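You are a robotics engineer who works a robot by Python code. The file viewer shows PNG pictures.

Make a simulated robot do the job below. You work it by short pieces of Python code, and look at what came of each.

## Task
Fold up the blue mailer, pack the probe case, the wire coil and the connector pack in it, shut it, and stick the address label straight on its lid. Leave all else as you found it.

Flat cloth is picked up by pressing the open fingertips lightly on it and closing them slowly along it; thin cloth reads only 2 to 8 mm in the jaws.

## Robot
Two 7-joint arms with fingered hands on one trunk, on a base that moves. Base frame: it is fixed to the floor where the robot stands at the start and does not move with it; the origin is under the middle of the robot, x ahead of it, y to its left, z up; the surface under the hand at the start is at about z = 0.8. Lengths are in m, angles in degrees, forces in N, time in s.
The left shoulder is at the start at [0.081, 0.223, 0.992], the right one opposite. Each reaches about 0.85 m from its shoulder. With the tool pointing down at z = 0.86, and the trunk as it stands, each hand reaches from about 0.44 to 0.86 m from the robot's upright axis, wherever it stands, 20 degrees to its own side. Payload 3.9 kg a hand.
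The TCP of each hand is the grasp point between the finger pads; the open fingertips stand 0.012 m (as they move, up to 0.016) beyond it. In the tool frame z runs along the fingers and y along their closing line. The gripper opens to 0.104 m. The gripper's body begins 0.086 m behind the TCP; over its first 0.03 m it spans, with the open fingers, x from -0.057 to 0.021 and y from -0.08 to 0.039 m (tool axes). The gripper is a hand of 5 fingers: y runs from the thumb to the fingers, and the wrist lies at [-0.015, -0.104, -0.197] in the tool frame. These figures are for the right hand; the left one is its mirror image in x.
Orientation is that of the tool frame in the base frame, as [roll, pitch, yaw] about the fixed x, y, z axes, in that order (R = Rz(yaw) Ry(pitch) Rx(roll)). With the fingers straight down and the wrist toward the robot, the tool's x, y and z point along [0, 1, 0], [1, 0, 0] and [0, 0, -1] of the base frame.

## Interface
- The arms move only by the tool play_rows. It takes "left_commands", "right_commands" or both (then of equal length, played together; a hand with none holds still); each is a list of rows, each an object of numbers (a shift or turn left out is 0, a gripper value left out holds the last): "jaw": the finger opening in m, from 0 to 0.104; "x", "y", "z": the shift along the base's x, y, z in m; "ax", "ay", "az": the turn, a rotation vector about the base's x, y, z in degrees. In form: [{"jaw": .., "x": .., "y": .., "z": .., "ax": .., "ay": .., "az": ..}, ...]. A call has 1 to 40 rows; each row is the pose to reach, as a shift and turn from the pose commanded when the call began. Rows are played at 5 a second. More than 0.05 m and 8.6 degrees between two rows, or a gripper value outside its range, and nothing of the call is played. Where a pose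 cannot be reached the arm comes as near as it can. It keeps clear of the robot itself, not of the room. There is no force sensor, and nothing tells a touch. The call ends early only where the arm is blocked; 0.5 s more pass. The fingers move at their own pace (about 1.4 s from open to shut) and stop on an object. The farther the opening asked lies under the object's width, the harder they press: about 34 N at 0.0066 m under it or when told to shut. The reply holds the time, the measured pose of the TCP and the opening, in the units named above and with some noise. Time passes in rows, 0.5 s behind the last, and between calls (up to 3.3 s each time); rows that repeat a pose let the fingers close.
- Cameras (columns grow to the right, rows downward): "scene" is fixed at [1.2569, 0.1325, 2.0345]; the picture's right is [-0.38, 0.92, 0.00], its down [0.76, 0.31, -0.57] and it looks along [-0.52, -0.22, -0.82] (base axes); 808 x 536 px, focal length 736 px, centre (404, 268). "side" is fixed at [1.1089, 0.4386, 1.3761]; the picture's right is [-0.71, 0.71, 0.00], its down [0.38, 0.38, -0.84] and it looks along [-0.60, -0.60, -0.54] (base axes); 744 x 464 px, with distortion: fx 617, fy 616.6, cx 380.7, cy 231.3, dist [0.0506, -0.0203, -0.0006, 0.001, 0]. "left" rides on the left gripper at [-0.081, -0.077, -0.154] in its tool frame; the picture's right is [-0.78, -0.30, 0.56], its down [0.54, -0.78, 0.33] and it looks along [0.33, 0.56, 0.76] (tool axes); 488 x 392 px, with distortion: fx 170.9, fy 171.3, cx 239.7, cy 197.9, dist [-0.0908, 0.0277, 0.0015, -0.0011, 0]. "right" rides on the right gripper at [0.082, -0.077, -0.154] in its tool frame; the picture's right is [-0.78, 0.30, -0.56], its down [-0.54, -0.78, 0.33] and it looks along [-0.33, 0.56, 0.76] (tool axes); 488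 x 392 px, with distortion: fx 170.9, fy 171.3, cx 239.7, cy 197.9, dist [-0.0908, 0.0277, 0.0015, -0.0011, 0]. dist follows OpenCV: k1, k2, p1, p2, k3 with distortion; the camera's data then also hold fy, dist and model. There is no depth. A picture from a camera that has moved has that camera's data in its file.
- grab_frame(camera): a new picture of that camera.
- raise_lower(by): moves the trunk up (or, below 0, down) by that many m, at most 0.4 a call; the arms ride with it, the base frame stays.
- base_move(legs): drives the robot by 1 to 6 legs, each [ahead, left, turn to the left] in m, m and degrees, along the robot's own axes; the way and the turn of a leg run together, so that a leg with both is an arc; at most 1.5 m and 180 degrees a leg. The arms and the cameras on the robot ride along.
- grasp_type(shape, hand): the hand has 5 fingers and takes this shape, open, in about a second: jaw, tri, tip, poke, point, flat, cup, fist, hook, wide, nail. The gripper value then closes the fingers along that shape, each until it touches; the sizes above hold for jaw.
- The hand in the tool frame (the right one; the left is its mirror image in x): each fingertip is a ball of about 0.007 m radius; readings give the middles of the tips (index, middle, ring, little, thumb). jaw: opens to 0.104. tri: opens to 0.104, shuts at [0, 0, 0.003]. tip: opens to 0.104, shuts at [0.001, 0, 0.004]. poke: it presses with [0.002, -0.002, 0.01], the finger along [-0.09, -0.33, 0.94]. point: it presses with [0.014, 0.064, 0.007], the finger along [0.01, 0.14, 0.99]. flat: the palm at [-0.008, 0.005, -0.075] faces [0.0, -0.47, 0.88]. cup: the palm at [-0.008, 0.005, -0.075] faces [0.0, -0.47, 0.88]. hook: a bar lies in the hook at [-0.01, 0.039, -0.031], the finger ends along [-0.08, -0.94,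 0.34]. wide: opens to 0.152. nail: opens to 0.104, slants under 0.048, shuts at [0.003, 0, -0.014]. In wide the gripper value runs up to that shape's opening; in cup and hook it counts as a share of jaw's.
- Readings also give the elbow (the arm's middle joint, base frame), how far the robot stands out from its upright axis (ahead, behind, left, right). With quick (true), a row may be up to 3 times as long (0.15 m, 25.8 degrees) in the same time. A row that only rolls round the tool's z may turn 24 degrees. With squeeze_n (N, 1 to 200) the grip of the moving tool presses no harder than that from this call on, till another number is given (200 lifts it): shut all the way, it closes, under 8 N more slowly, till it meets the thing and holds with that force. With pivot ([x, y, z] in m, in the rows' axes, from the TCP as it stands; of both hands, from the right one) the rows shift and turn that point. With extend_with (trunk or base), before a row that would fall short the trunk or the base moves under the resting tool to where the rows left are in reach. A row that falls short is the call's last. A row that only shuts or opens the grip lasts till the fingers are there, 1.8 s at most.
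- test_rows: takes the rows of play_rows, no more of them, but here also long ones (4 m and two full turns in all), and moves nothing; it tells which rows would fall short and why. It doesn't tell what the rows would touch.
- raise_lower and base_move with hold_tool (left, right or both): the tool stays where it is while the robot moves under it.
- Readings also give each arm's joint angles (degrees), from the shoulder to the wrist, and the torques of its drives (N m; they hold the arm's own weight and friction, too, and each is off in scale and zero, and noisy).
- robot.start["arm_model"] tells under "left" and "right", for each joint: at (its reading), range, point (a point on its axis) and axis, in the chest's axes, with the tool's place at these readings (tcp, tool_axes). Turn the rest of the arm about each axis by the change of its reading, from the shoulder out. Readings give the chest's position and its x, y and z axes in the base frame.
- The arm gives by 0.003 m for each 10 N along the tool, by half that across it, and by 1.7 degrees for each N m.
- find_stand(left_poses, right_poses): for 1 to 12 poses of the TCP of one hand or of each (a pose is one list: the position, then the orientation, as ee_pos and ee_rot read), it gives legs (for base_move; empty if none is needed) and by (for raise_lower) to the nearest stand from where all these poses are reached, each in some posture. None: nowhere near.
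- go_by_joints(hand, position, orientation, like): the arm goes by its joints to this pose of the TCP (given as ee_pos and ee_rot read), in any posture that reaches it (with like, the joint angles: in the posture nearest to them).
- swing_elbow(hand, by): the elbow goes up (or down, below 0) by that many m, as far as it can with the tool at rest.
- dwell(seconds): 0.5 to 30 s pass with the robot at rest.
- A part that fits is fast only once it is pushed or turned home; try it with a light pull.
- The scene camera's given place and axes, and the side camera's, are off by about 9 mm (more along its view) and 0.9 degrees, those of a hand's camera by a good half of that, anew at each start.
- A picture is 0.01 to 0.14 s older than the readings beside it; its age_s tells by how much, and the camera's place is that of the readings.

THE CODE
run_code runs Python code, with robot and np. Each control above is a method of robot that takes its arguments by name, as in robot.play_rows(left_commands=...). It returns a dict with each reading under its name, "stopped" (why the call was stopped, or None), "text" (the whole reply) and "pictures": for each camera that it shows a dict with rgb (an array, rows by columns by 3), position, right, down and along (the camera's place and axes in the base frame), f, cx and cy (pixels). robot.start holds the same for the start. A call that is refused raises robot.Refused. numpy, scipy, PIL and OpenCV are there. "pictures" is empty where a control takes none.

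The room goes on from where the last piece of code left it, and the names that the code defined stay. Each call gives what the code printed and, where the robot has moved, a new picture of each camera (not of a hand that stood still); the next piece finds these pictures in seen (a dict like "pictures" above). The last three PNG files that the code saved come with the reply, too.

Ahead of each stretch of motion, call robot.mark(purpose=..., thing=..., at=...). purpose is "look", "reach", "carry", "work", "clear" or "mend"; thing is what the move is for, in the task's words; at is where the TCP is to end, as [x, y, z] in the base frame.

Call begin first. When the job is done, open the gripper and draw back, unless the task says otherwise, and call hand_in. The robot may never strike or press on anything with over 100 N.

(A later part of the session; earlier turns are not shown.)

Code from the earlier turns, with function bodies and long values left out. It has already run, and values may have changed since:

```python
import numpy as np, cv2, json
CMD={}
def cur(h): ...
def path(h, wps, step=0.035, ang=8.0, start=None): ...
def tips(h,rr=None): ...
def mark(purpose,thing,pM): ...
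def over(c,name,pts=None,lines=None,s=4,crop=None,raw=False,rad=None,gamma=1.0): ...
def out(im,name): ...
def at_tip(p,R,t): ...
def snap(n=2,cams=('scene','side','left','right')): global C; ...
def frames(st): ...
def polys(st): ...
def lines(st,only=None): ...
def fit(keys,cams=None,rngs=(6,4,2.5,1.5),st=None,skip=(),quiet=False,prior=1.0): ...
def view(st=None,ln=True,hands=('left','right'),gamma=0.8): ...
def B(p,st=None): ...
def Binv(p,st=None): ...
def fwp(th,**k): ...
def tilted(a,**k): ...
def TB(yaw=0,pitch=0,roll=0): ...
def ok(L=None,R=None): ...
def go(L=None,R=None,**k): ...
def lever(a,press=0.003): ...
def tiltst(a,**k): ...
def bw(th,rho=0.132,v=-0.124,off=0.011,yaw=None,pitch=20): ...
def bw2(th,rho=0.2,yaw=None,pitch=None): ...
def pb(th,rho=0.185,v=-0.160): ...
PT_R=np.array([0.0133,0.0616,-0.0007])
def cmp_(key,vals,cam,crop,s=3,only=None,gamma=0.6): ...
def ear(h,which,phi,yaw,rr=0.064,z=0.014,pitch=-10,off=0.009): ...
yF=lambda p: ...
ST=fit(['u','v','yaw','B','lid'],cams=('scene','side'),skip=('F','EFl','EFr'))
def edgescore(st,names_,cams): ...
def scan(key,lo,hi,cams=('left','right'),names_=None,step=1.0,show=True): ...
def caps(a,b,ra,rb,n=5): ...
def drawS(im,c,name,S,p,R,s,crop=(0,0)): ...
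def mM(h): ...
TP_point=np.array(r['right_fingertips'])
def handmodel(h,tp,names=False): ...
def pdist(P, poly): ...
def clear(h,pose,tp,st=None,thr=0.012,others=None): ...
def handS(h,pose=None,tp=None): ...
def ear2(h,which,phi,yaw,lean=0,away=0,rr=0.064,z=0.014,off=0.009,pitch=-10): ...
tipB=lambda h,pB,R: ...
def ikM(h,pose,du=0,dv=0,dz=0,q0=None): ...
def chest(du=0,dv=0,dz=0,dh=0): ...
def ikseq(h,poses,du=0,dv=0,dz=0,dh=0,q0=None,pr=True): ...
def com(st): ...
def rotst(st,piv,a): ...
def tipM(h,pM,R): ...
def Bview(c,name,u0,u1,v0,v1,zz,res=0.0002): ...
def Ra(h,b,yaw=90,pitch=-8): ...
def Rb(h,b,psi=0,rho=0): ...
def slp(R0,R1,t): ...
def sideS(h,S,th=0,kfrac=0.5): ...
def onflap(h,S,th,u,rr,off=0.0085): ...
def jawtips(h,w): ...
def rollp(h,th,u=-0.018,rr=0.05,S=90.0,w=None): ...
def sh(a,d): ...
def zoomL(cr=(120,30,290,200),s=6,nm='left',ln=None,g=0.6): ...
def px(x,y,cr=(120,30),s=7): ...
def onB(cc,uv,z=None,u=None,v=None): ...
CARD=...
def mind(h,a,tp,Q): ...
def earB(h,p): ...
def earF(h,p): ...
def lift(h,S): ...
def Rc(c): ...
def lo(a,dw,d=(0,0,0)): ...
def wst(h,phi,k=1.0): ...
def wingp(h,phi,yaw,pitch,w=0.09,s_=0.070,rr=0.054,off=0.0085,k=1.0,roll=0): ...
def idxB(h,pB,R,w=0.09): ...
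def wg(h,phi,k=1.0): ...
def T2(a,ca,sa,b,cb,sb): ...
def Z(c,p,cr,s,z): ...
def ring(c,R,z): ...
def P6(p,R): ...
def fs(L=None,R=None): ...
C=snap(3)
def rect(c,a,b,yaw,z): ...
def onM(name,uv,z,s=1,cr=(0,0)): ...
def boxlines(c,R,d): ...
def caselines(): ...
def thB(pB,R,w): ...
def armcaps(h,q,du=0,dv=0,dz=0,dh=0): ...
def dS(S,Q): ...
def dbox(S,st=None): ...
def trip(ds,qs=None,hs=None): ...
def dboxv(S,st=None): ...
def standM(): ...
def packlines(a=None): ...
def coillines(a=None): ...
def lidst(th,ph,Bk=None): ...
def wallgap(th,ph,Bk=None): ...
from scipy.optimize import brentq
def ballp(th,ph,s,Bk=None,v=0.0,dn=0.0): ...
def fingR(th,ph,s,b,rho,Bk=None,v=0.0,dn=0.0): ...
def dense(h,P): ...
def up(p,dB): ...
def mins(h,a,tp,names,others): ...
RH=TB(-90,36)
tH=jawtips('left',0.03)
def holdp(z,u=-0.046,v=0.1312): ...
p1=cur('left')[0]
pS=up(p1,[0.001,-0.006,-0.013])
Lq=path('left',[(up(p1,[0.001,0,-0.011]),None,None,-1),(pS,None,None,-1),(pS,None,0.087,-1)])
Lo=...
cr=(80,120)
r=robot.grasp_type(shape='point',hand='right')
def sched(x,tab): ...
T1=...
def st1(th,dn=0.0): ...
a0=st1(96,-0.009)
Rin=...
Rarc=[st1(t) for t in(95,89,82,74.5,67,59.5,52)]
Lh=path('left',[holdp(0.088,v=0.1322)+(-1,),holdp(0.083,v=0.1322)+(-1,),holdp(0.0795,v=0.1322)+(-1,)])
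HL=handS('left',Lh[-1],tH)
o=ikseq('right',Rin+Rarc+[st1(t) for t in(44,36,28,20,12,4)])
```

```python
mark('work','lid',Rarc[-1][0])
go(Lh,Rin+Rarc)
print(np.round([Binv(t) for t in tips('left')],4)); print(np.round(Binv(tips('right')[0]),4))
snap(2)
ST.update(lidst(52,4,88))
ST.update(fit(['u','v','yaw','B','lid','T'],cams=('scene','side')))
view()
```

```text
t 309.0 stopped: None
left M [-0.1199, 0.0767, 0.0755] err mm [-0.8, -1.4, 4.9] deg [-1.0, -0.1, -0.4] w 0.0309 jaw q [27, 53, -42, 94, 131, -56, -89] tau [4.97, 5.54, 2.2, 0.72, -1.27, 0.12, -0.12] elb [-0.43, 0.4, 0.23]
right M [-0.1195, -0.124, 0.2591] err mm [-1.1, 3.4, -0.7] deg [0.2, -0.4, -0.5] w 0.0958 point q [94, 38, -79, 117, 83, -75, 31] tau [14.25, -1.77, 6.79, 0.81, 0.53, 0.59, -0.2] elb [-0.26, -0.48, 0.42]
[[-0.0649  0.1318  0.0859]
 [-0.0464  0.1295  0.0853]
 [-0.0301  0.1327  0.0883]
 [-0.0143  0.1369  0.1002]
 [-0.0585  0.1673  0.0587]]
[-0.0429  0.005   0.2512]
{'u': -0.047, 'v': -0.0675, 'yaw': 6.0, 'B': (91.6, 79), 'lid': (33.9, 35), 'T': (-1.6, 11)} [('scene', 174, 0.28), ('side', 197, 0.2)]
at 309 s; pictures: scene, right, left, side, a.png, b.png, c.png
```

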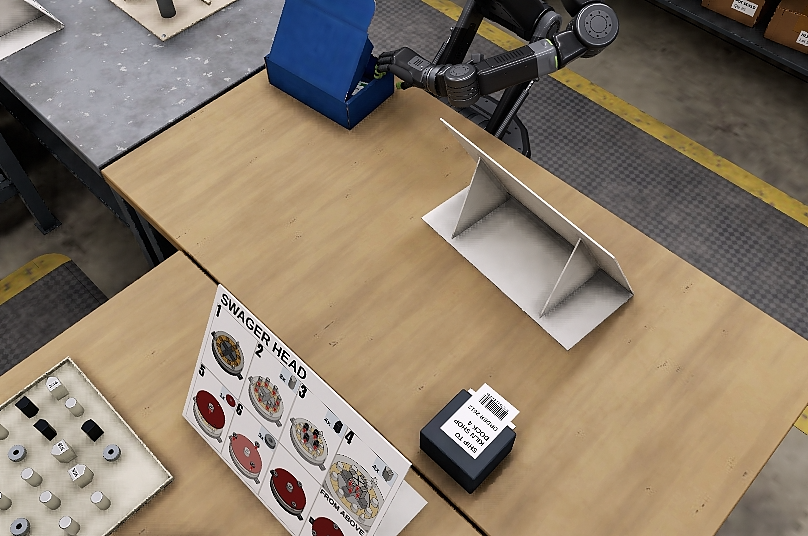

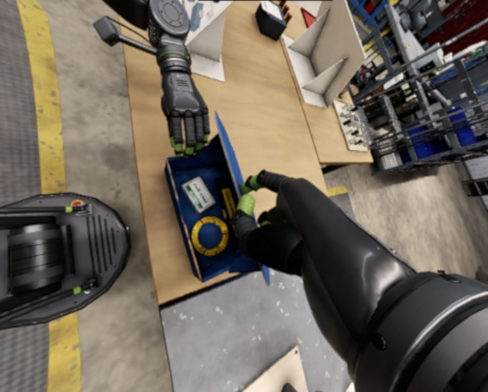

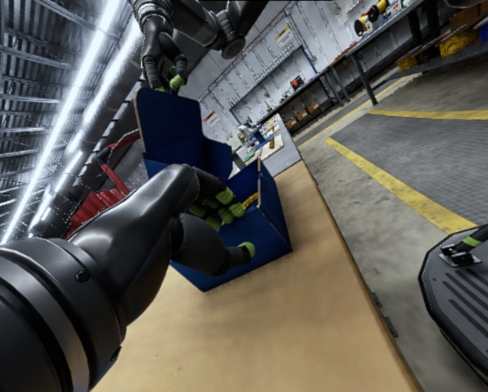

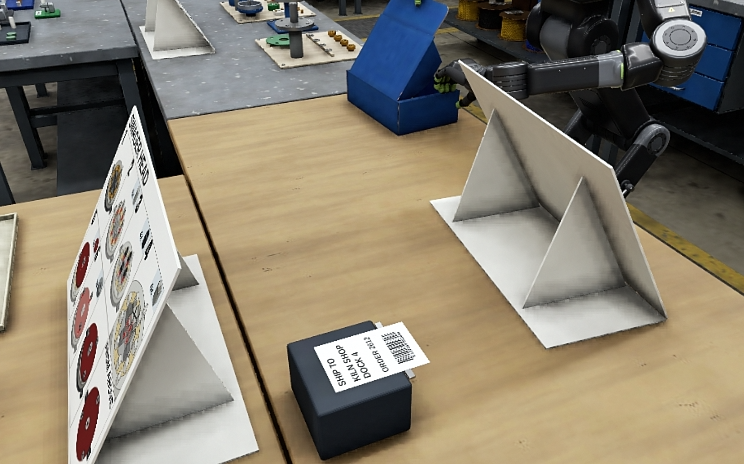

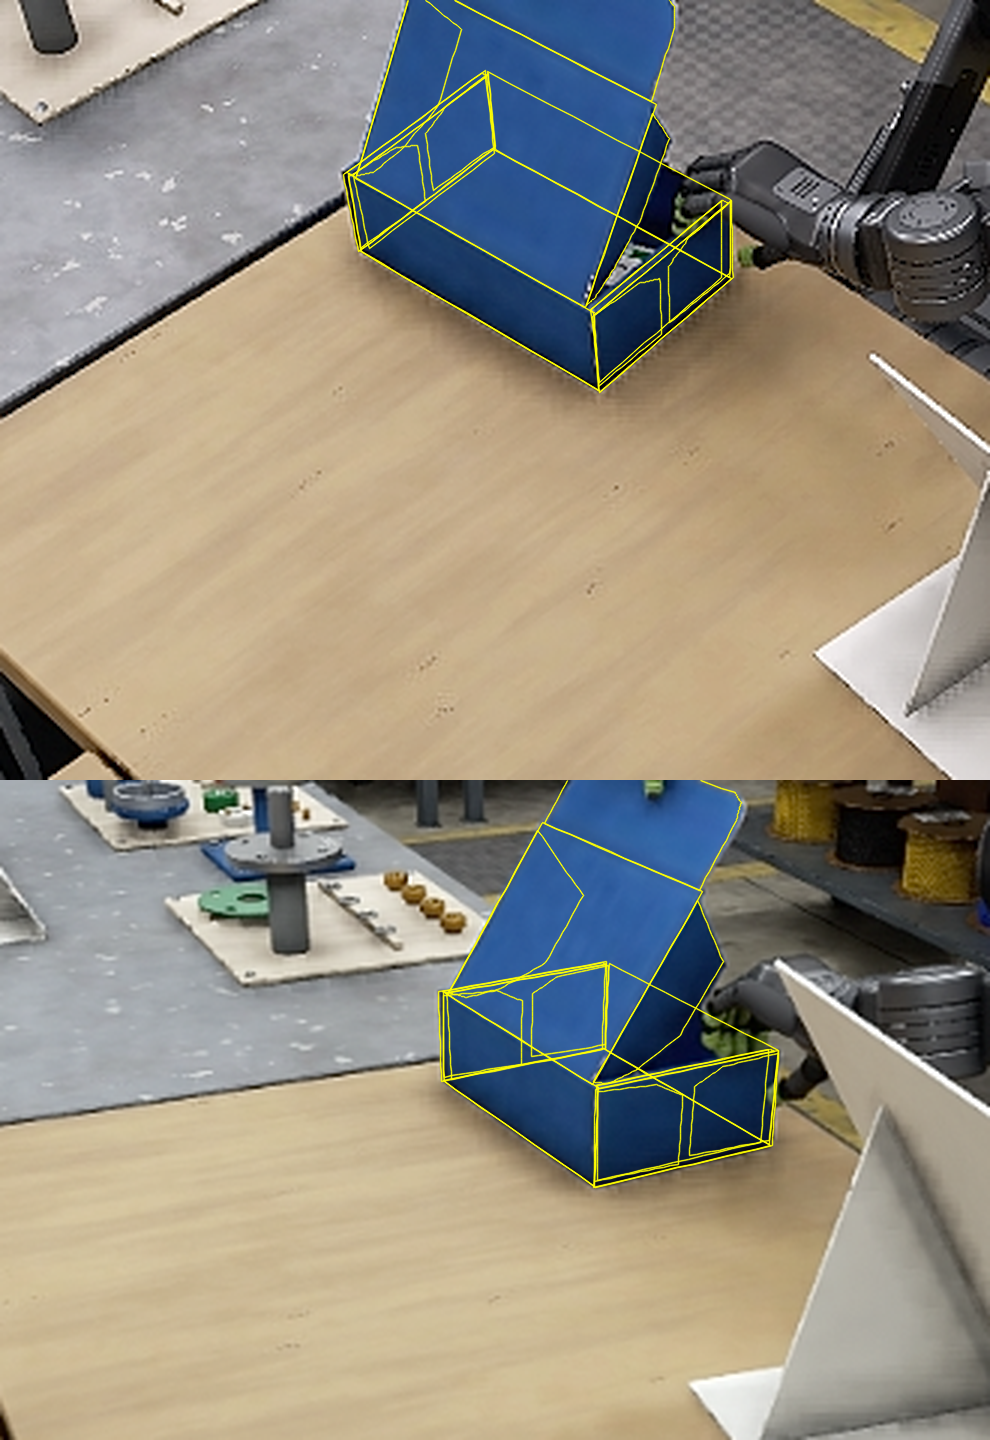

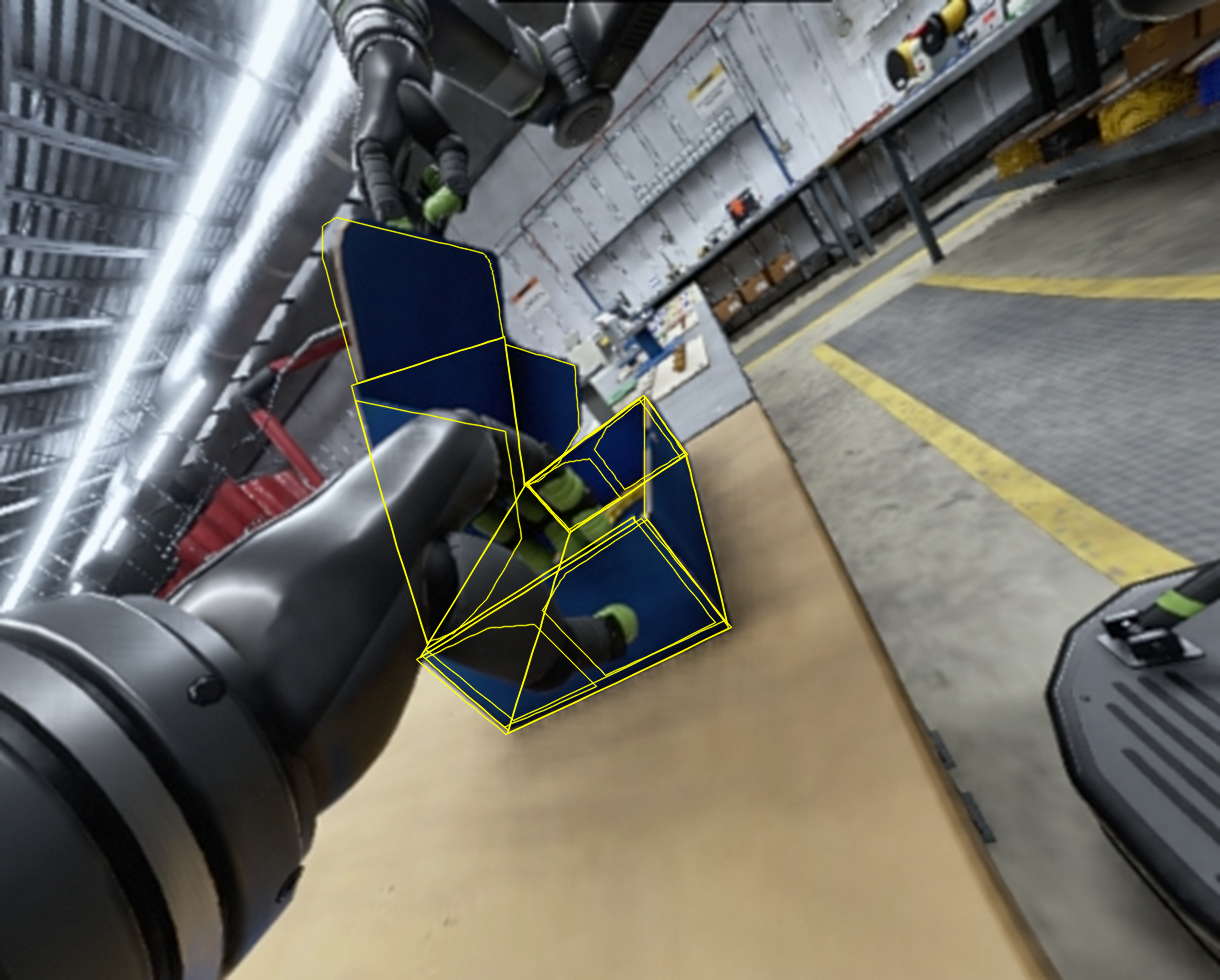

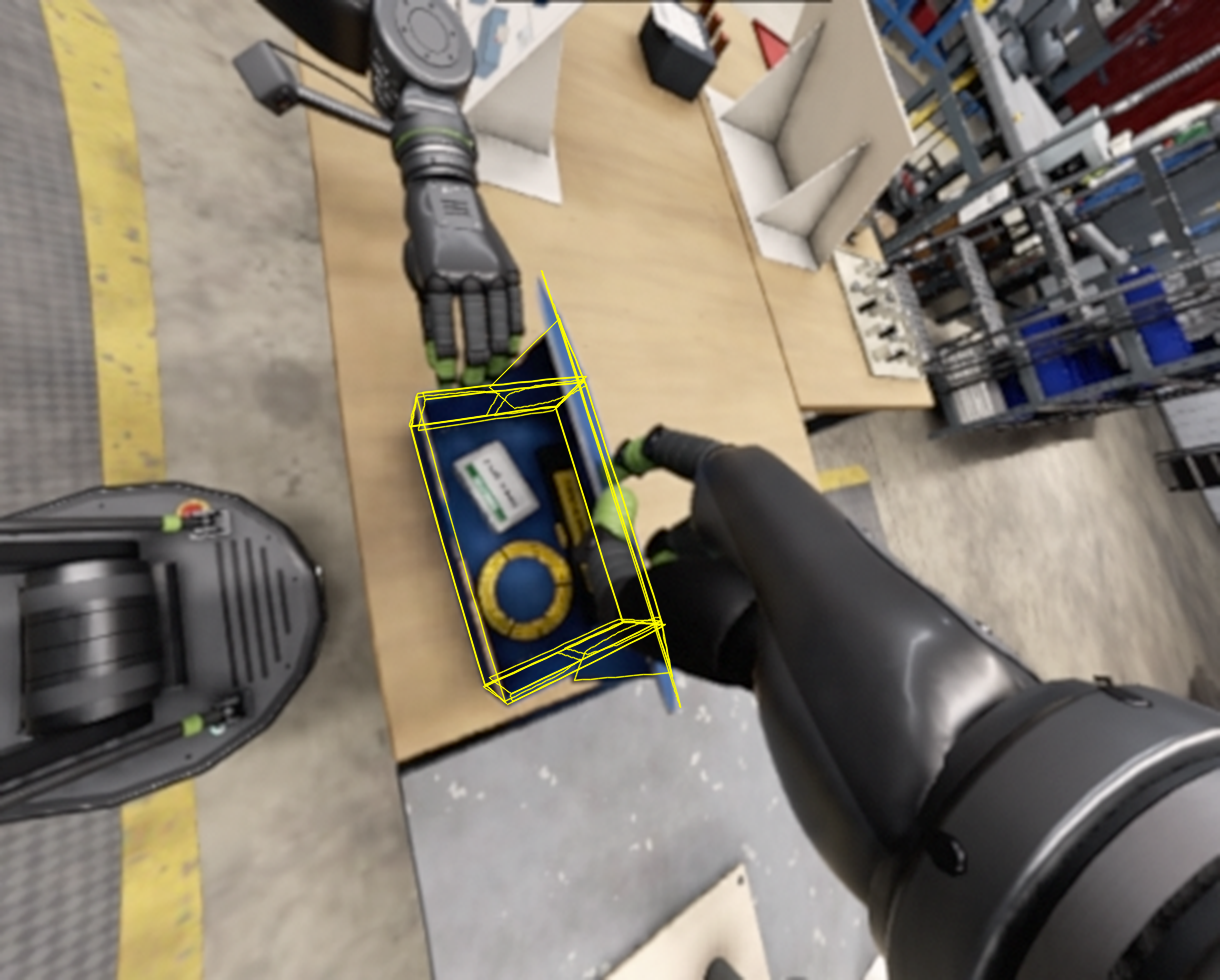

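```python
out(over(C['right'],'right',s=12,crop=(185,225,295,300),gamma=0.5),'a.png')
out(over(C['left'],'left',s=12,crop=(190,120,290,210),gamma=0.5),'b.png')
out(over(C['scene'],'scene',s=14,crop=(245,10,335,90),gamma=0.7),'c.png')
R_,t_=frames(ST)['T']; print(R_.T@(tips('right')[0]-t_)-[0.318,0,0])
```

```text
[0.0534 0.0054 0.0007]
at 309 s; pictures: a.png, b.png, c.png
```

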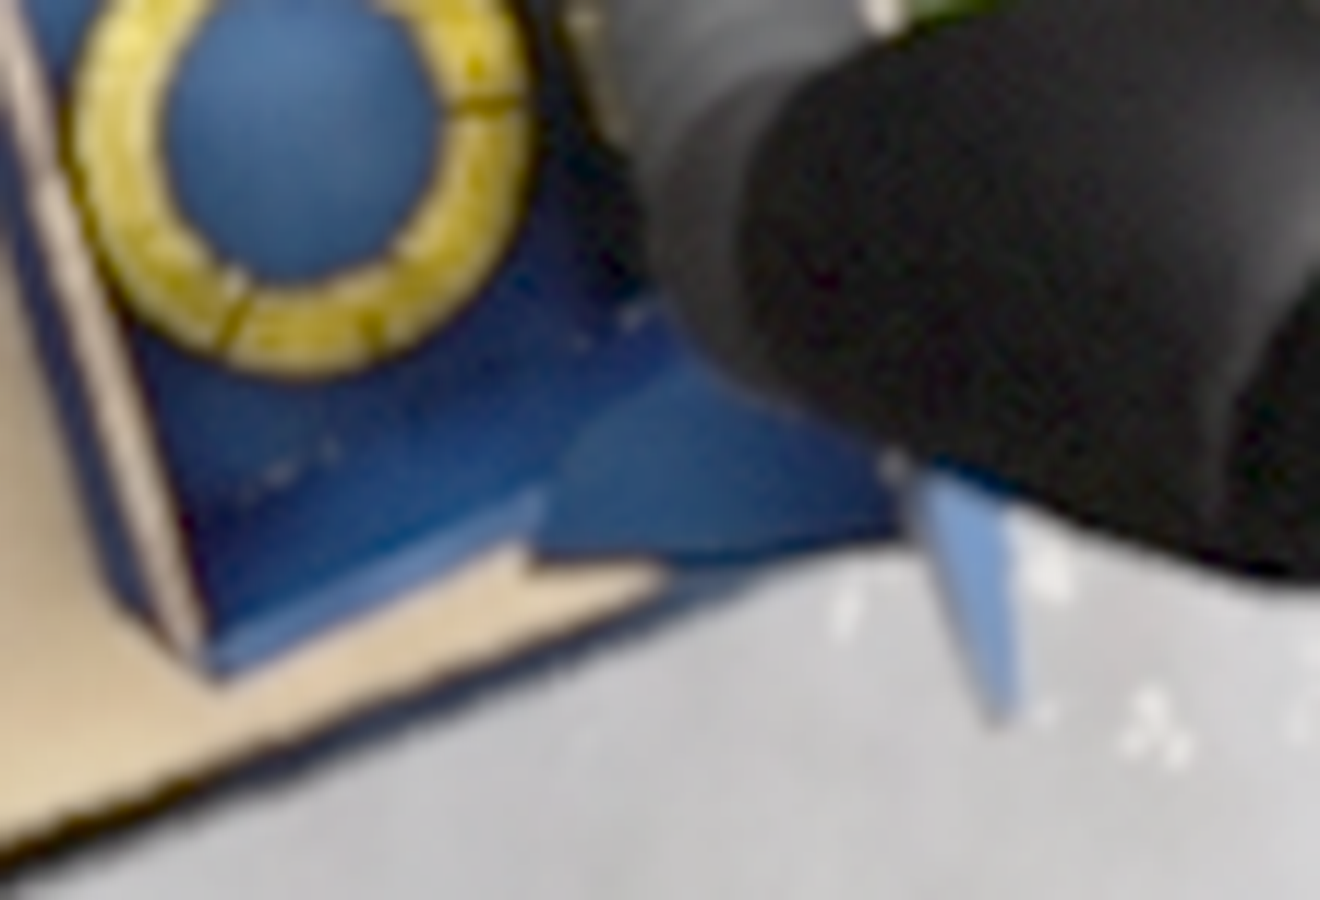

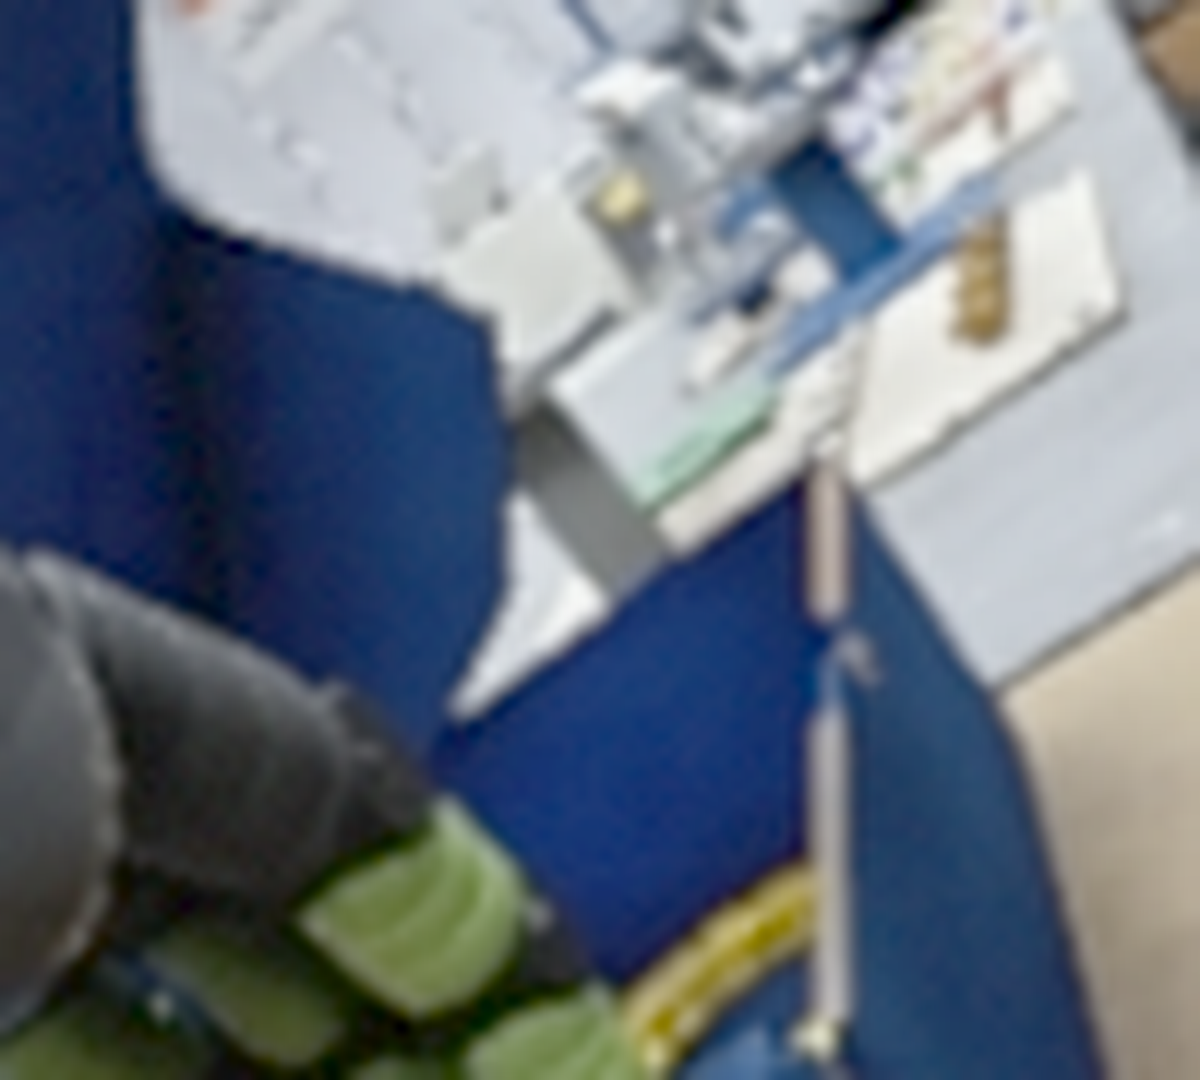

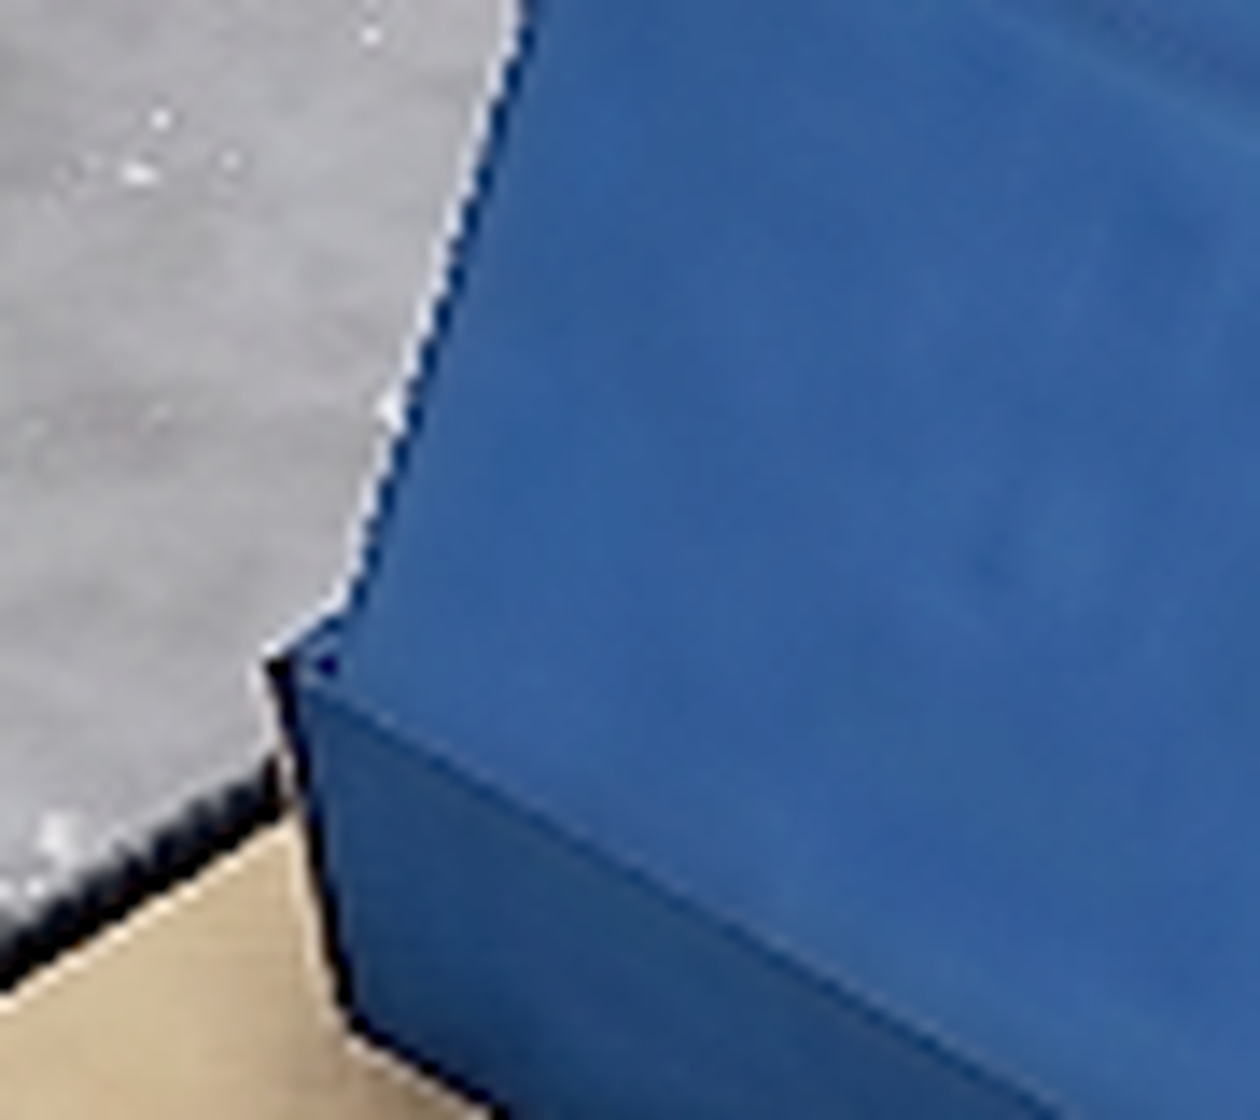

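```python
def thw(ph,Bk): return brentq(lambda t:wallgap(t,ph,Bk)[0],-3,40)
def st1(th,v):
    ph,s,b,rho,Bk=sched(th,T1); return fingR(th,ph,s+0.001,b,rho,90.5,v)
A=[st1(t,v) for t,v in((44,0.012),(36,0.024),(28,0.036),(20,0.048),(12,0.058),(5,0.065))]
A+=[fingR(thw(8,90),8,0.055,17,13,90,0.068),fingR(thw(22,90),22,0.054,24,10,90,0.068),fingR(thw(36,89),36,0.053,31,8,89,0.068)]
HL=handS('left',mM('left'),r['left_fingertips'])
for a in A: print(np.round(Binv(a[0]+a[1]@PT_R),4),'%.3f'%dS(handS('right',a,TP_point),HL))
mark('work','lid and tuck',A[-1][0])
go(None,A)
print(np.round([Binv(t) for t in tips('left')],4)); print(np.round(Binv(tips('right')[0]),4))
snap(2)
ST.update(lidst(thw(36,89),36,89))
ST.update(fit(['u','v','yaw','B','lid','T'],cams=('scene','side')))
view()
```

```text
[-0.0704  0.012   0.2309] 0.147
[-0.0898  0.024   0.2081] 0.128
[-0.1058  0.036   0.183 ] 0.108
[-0.1182  0.048   0.1559] 0.093
[-0.1267  0.058   0.1269] 0.085
[-0.1307  0.065   0.1009] 0.081
[-0.1321  0.068   0.0814] 0.079
[-0.13    0.068   0.0715] 0.079
[-0.1239  0.068   0.0643] 0.076
t 311.4 stopped: None
left M [-0.1191, 0.0755, 0.0754] err mm [-0.0, -2.6, 4.8] deg [-0.8, -0.4, 0.0] w 0.0308 jaw q [27, 53, -42, 95, 131, -56, -89] tau [5.62, 6.01, 1.83, 1.71, -1.06, -0.08, -0.04] elb [-0.43, 0.4, 0.23]
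right M [-0.1747, -0.072, 0.0773] err mm [-3.8, 2.9, 3.3] deg [1.1, 0.0, 0.8] w 0.0 point q [67, 34, -98, 131, 21, -60, 14] tau [11.81, -0.01, 5.86, 1.8, -0.61, -0.09, -0.03] elb [-0.28, -0.47, 0.29]
[[-0.0637  0.1309  0.0857]
 [-0.0468  0.1316  0.0853]
 [-0.0289  0.1319  0.0883]
 [-0.0132  0.1362  0.1003]
 [-0.0573  0.1665  0.0587]]
[-0.1292  0.0728  0.068 ]
{'u': -0.0469, 'v': -0.0689, 'yaw': 5.78, 'B': (91.7, 79), 'lid': (86.5, 21), 'T': (-108.3, 23)} [('scene', 192, 0.32), ('side', 216, 0.27)]
at 311 s; pictures: scene, right, side, a.png, b.png, c.png
```

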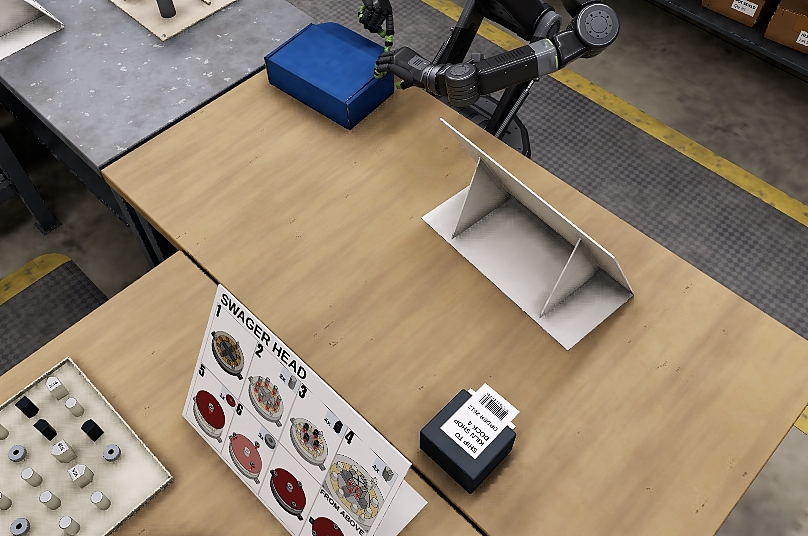

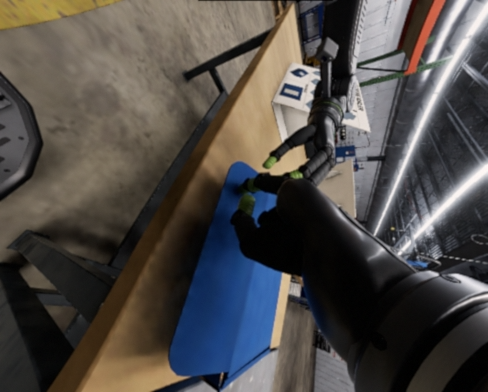

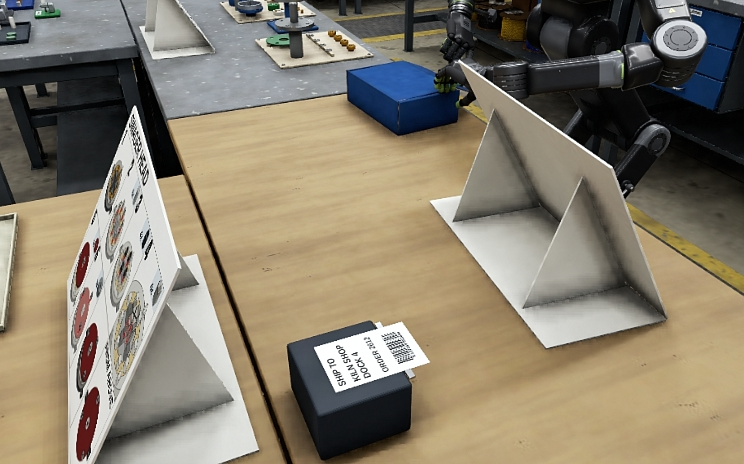

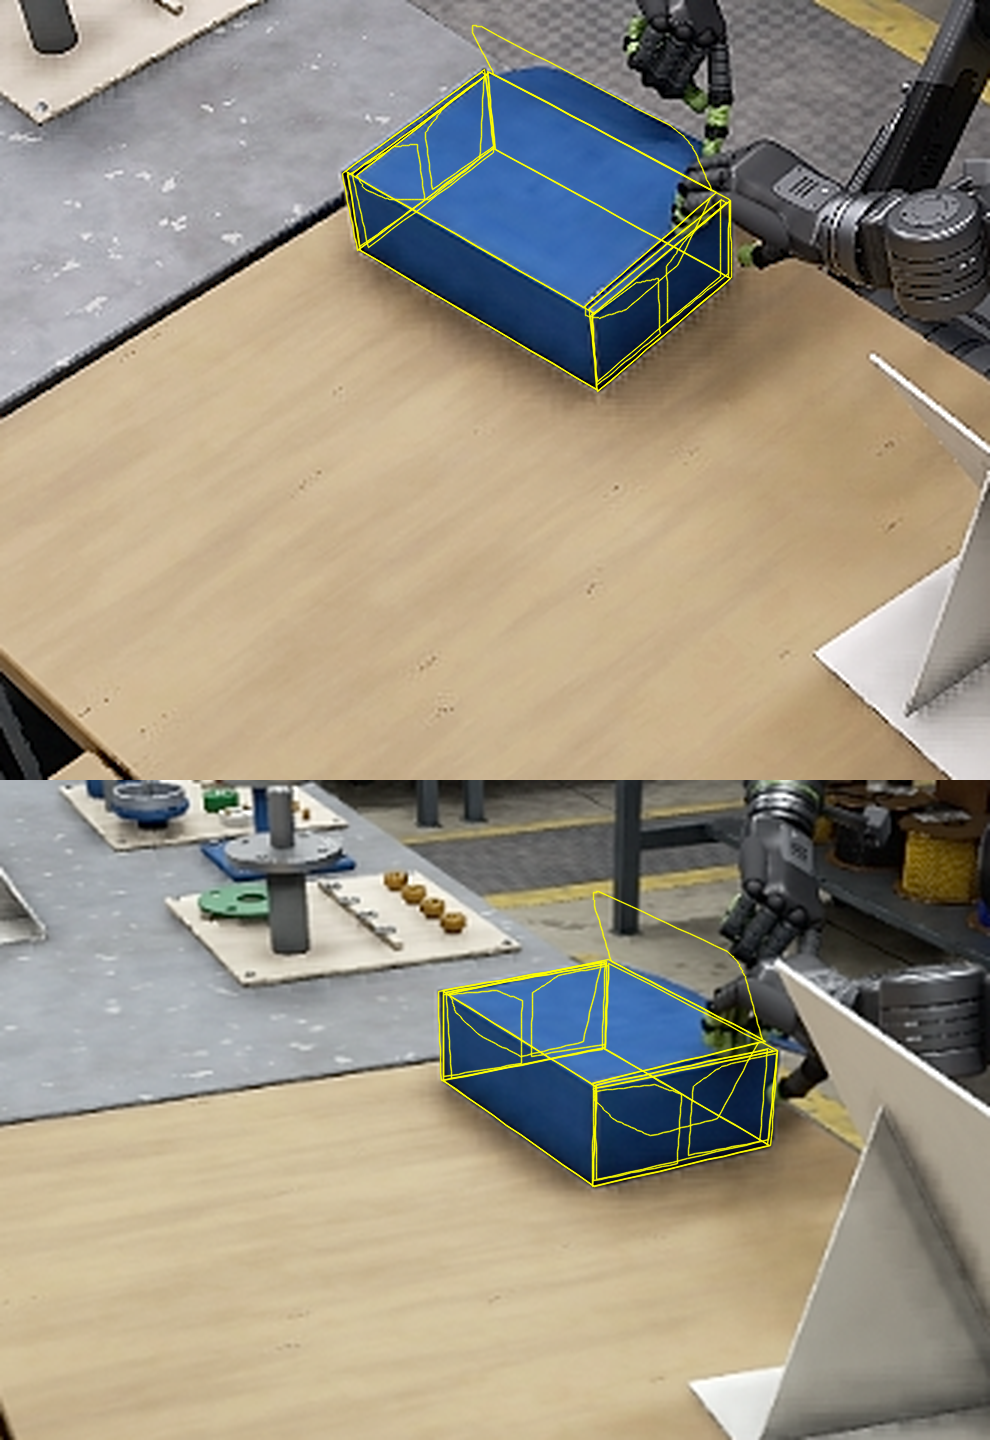

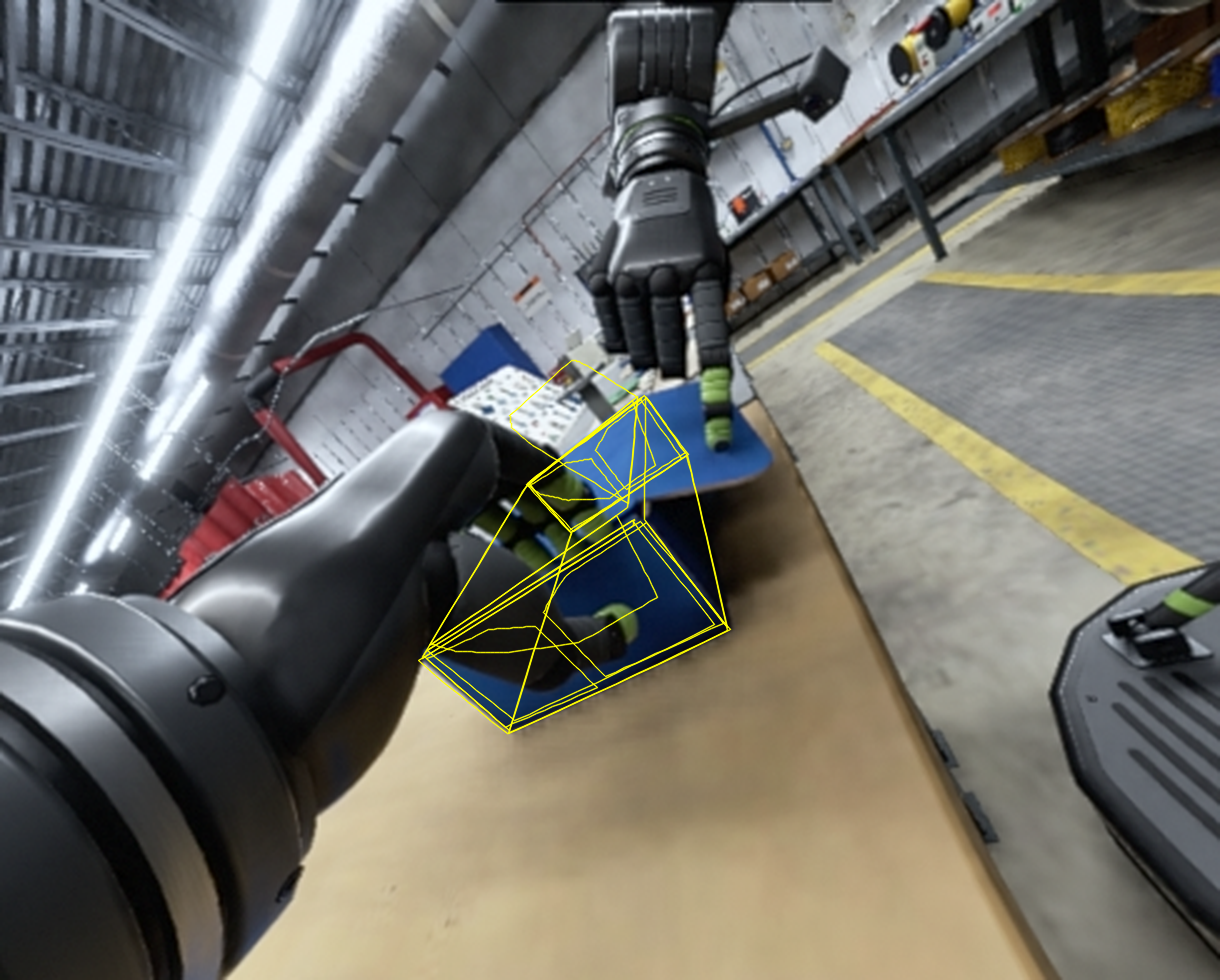

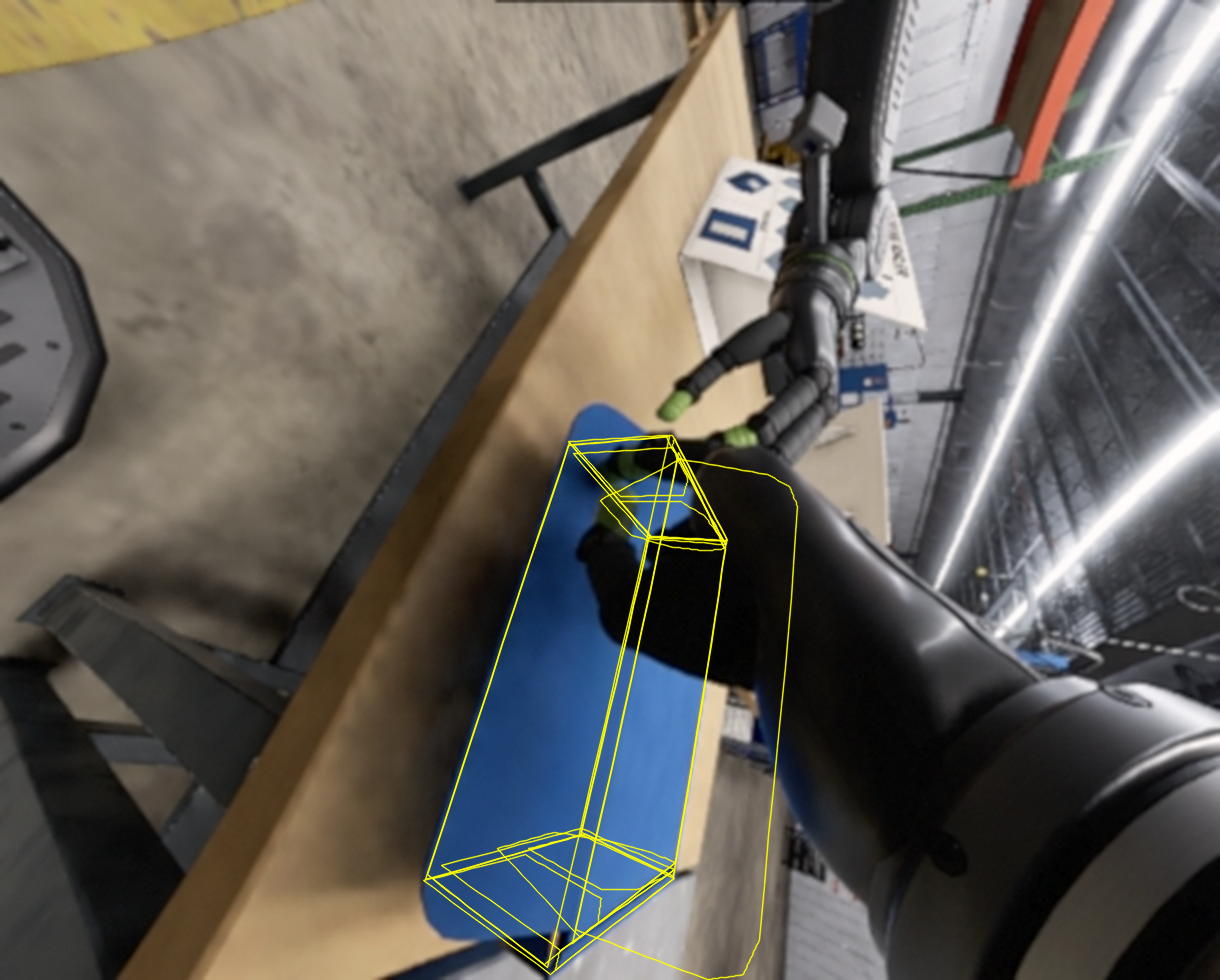

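```python
def ballT(st=None):
    R_,t_=frames(st or ST)['T']; return np.round(R_.T@(tips('right')[0]-t_)-[0.318,0,0],4)
def tucklines(st=None):
    st=st or ST; P=polys(st); return [np.vstack([P[n],P[n][:1]]) for n in('T','lid','F')]
ST['T']=30
for cam in('left','right','scene'): print(cam,end=' '); scan('T',10,50,cams=(cam,)); print(ballT())
ST['T']=30; ST['B']=91; ST['lid']=87
print(ballT(),wallgap(2,30,91))
out(over(C['left'],'left',s=10,crop=(210,130,330,270),gamma=0.6,lines=tucklines(),pts=tips('right')[:1],rad=0.007),'b.png')
out(over(C['right'],'right',s=5,crop=(140,140,330,392),gamma=0.7,lines=tucklines()),'c.png')
```

```text
left T 24.0 score 41.0 median 31.5
[ 0.0527  0.0736 -0.0048]
right T 27.0 score 41.5 median 25.4
[ 0.0523  0.0736 -0.0076]
scene T 23.0 score 44.7 median 33.6
[ 0.0527  0.0736 -0.0039]
[ 0.053   0.0736 -0.0101] (np.float64(0.0006060521063175409), np.float64(0.010101125260913502))
at 311 s; pictures: b.png, c.png
```

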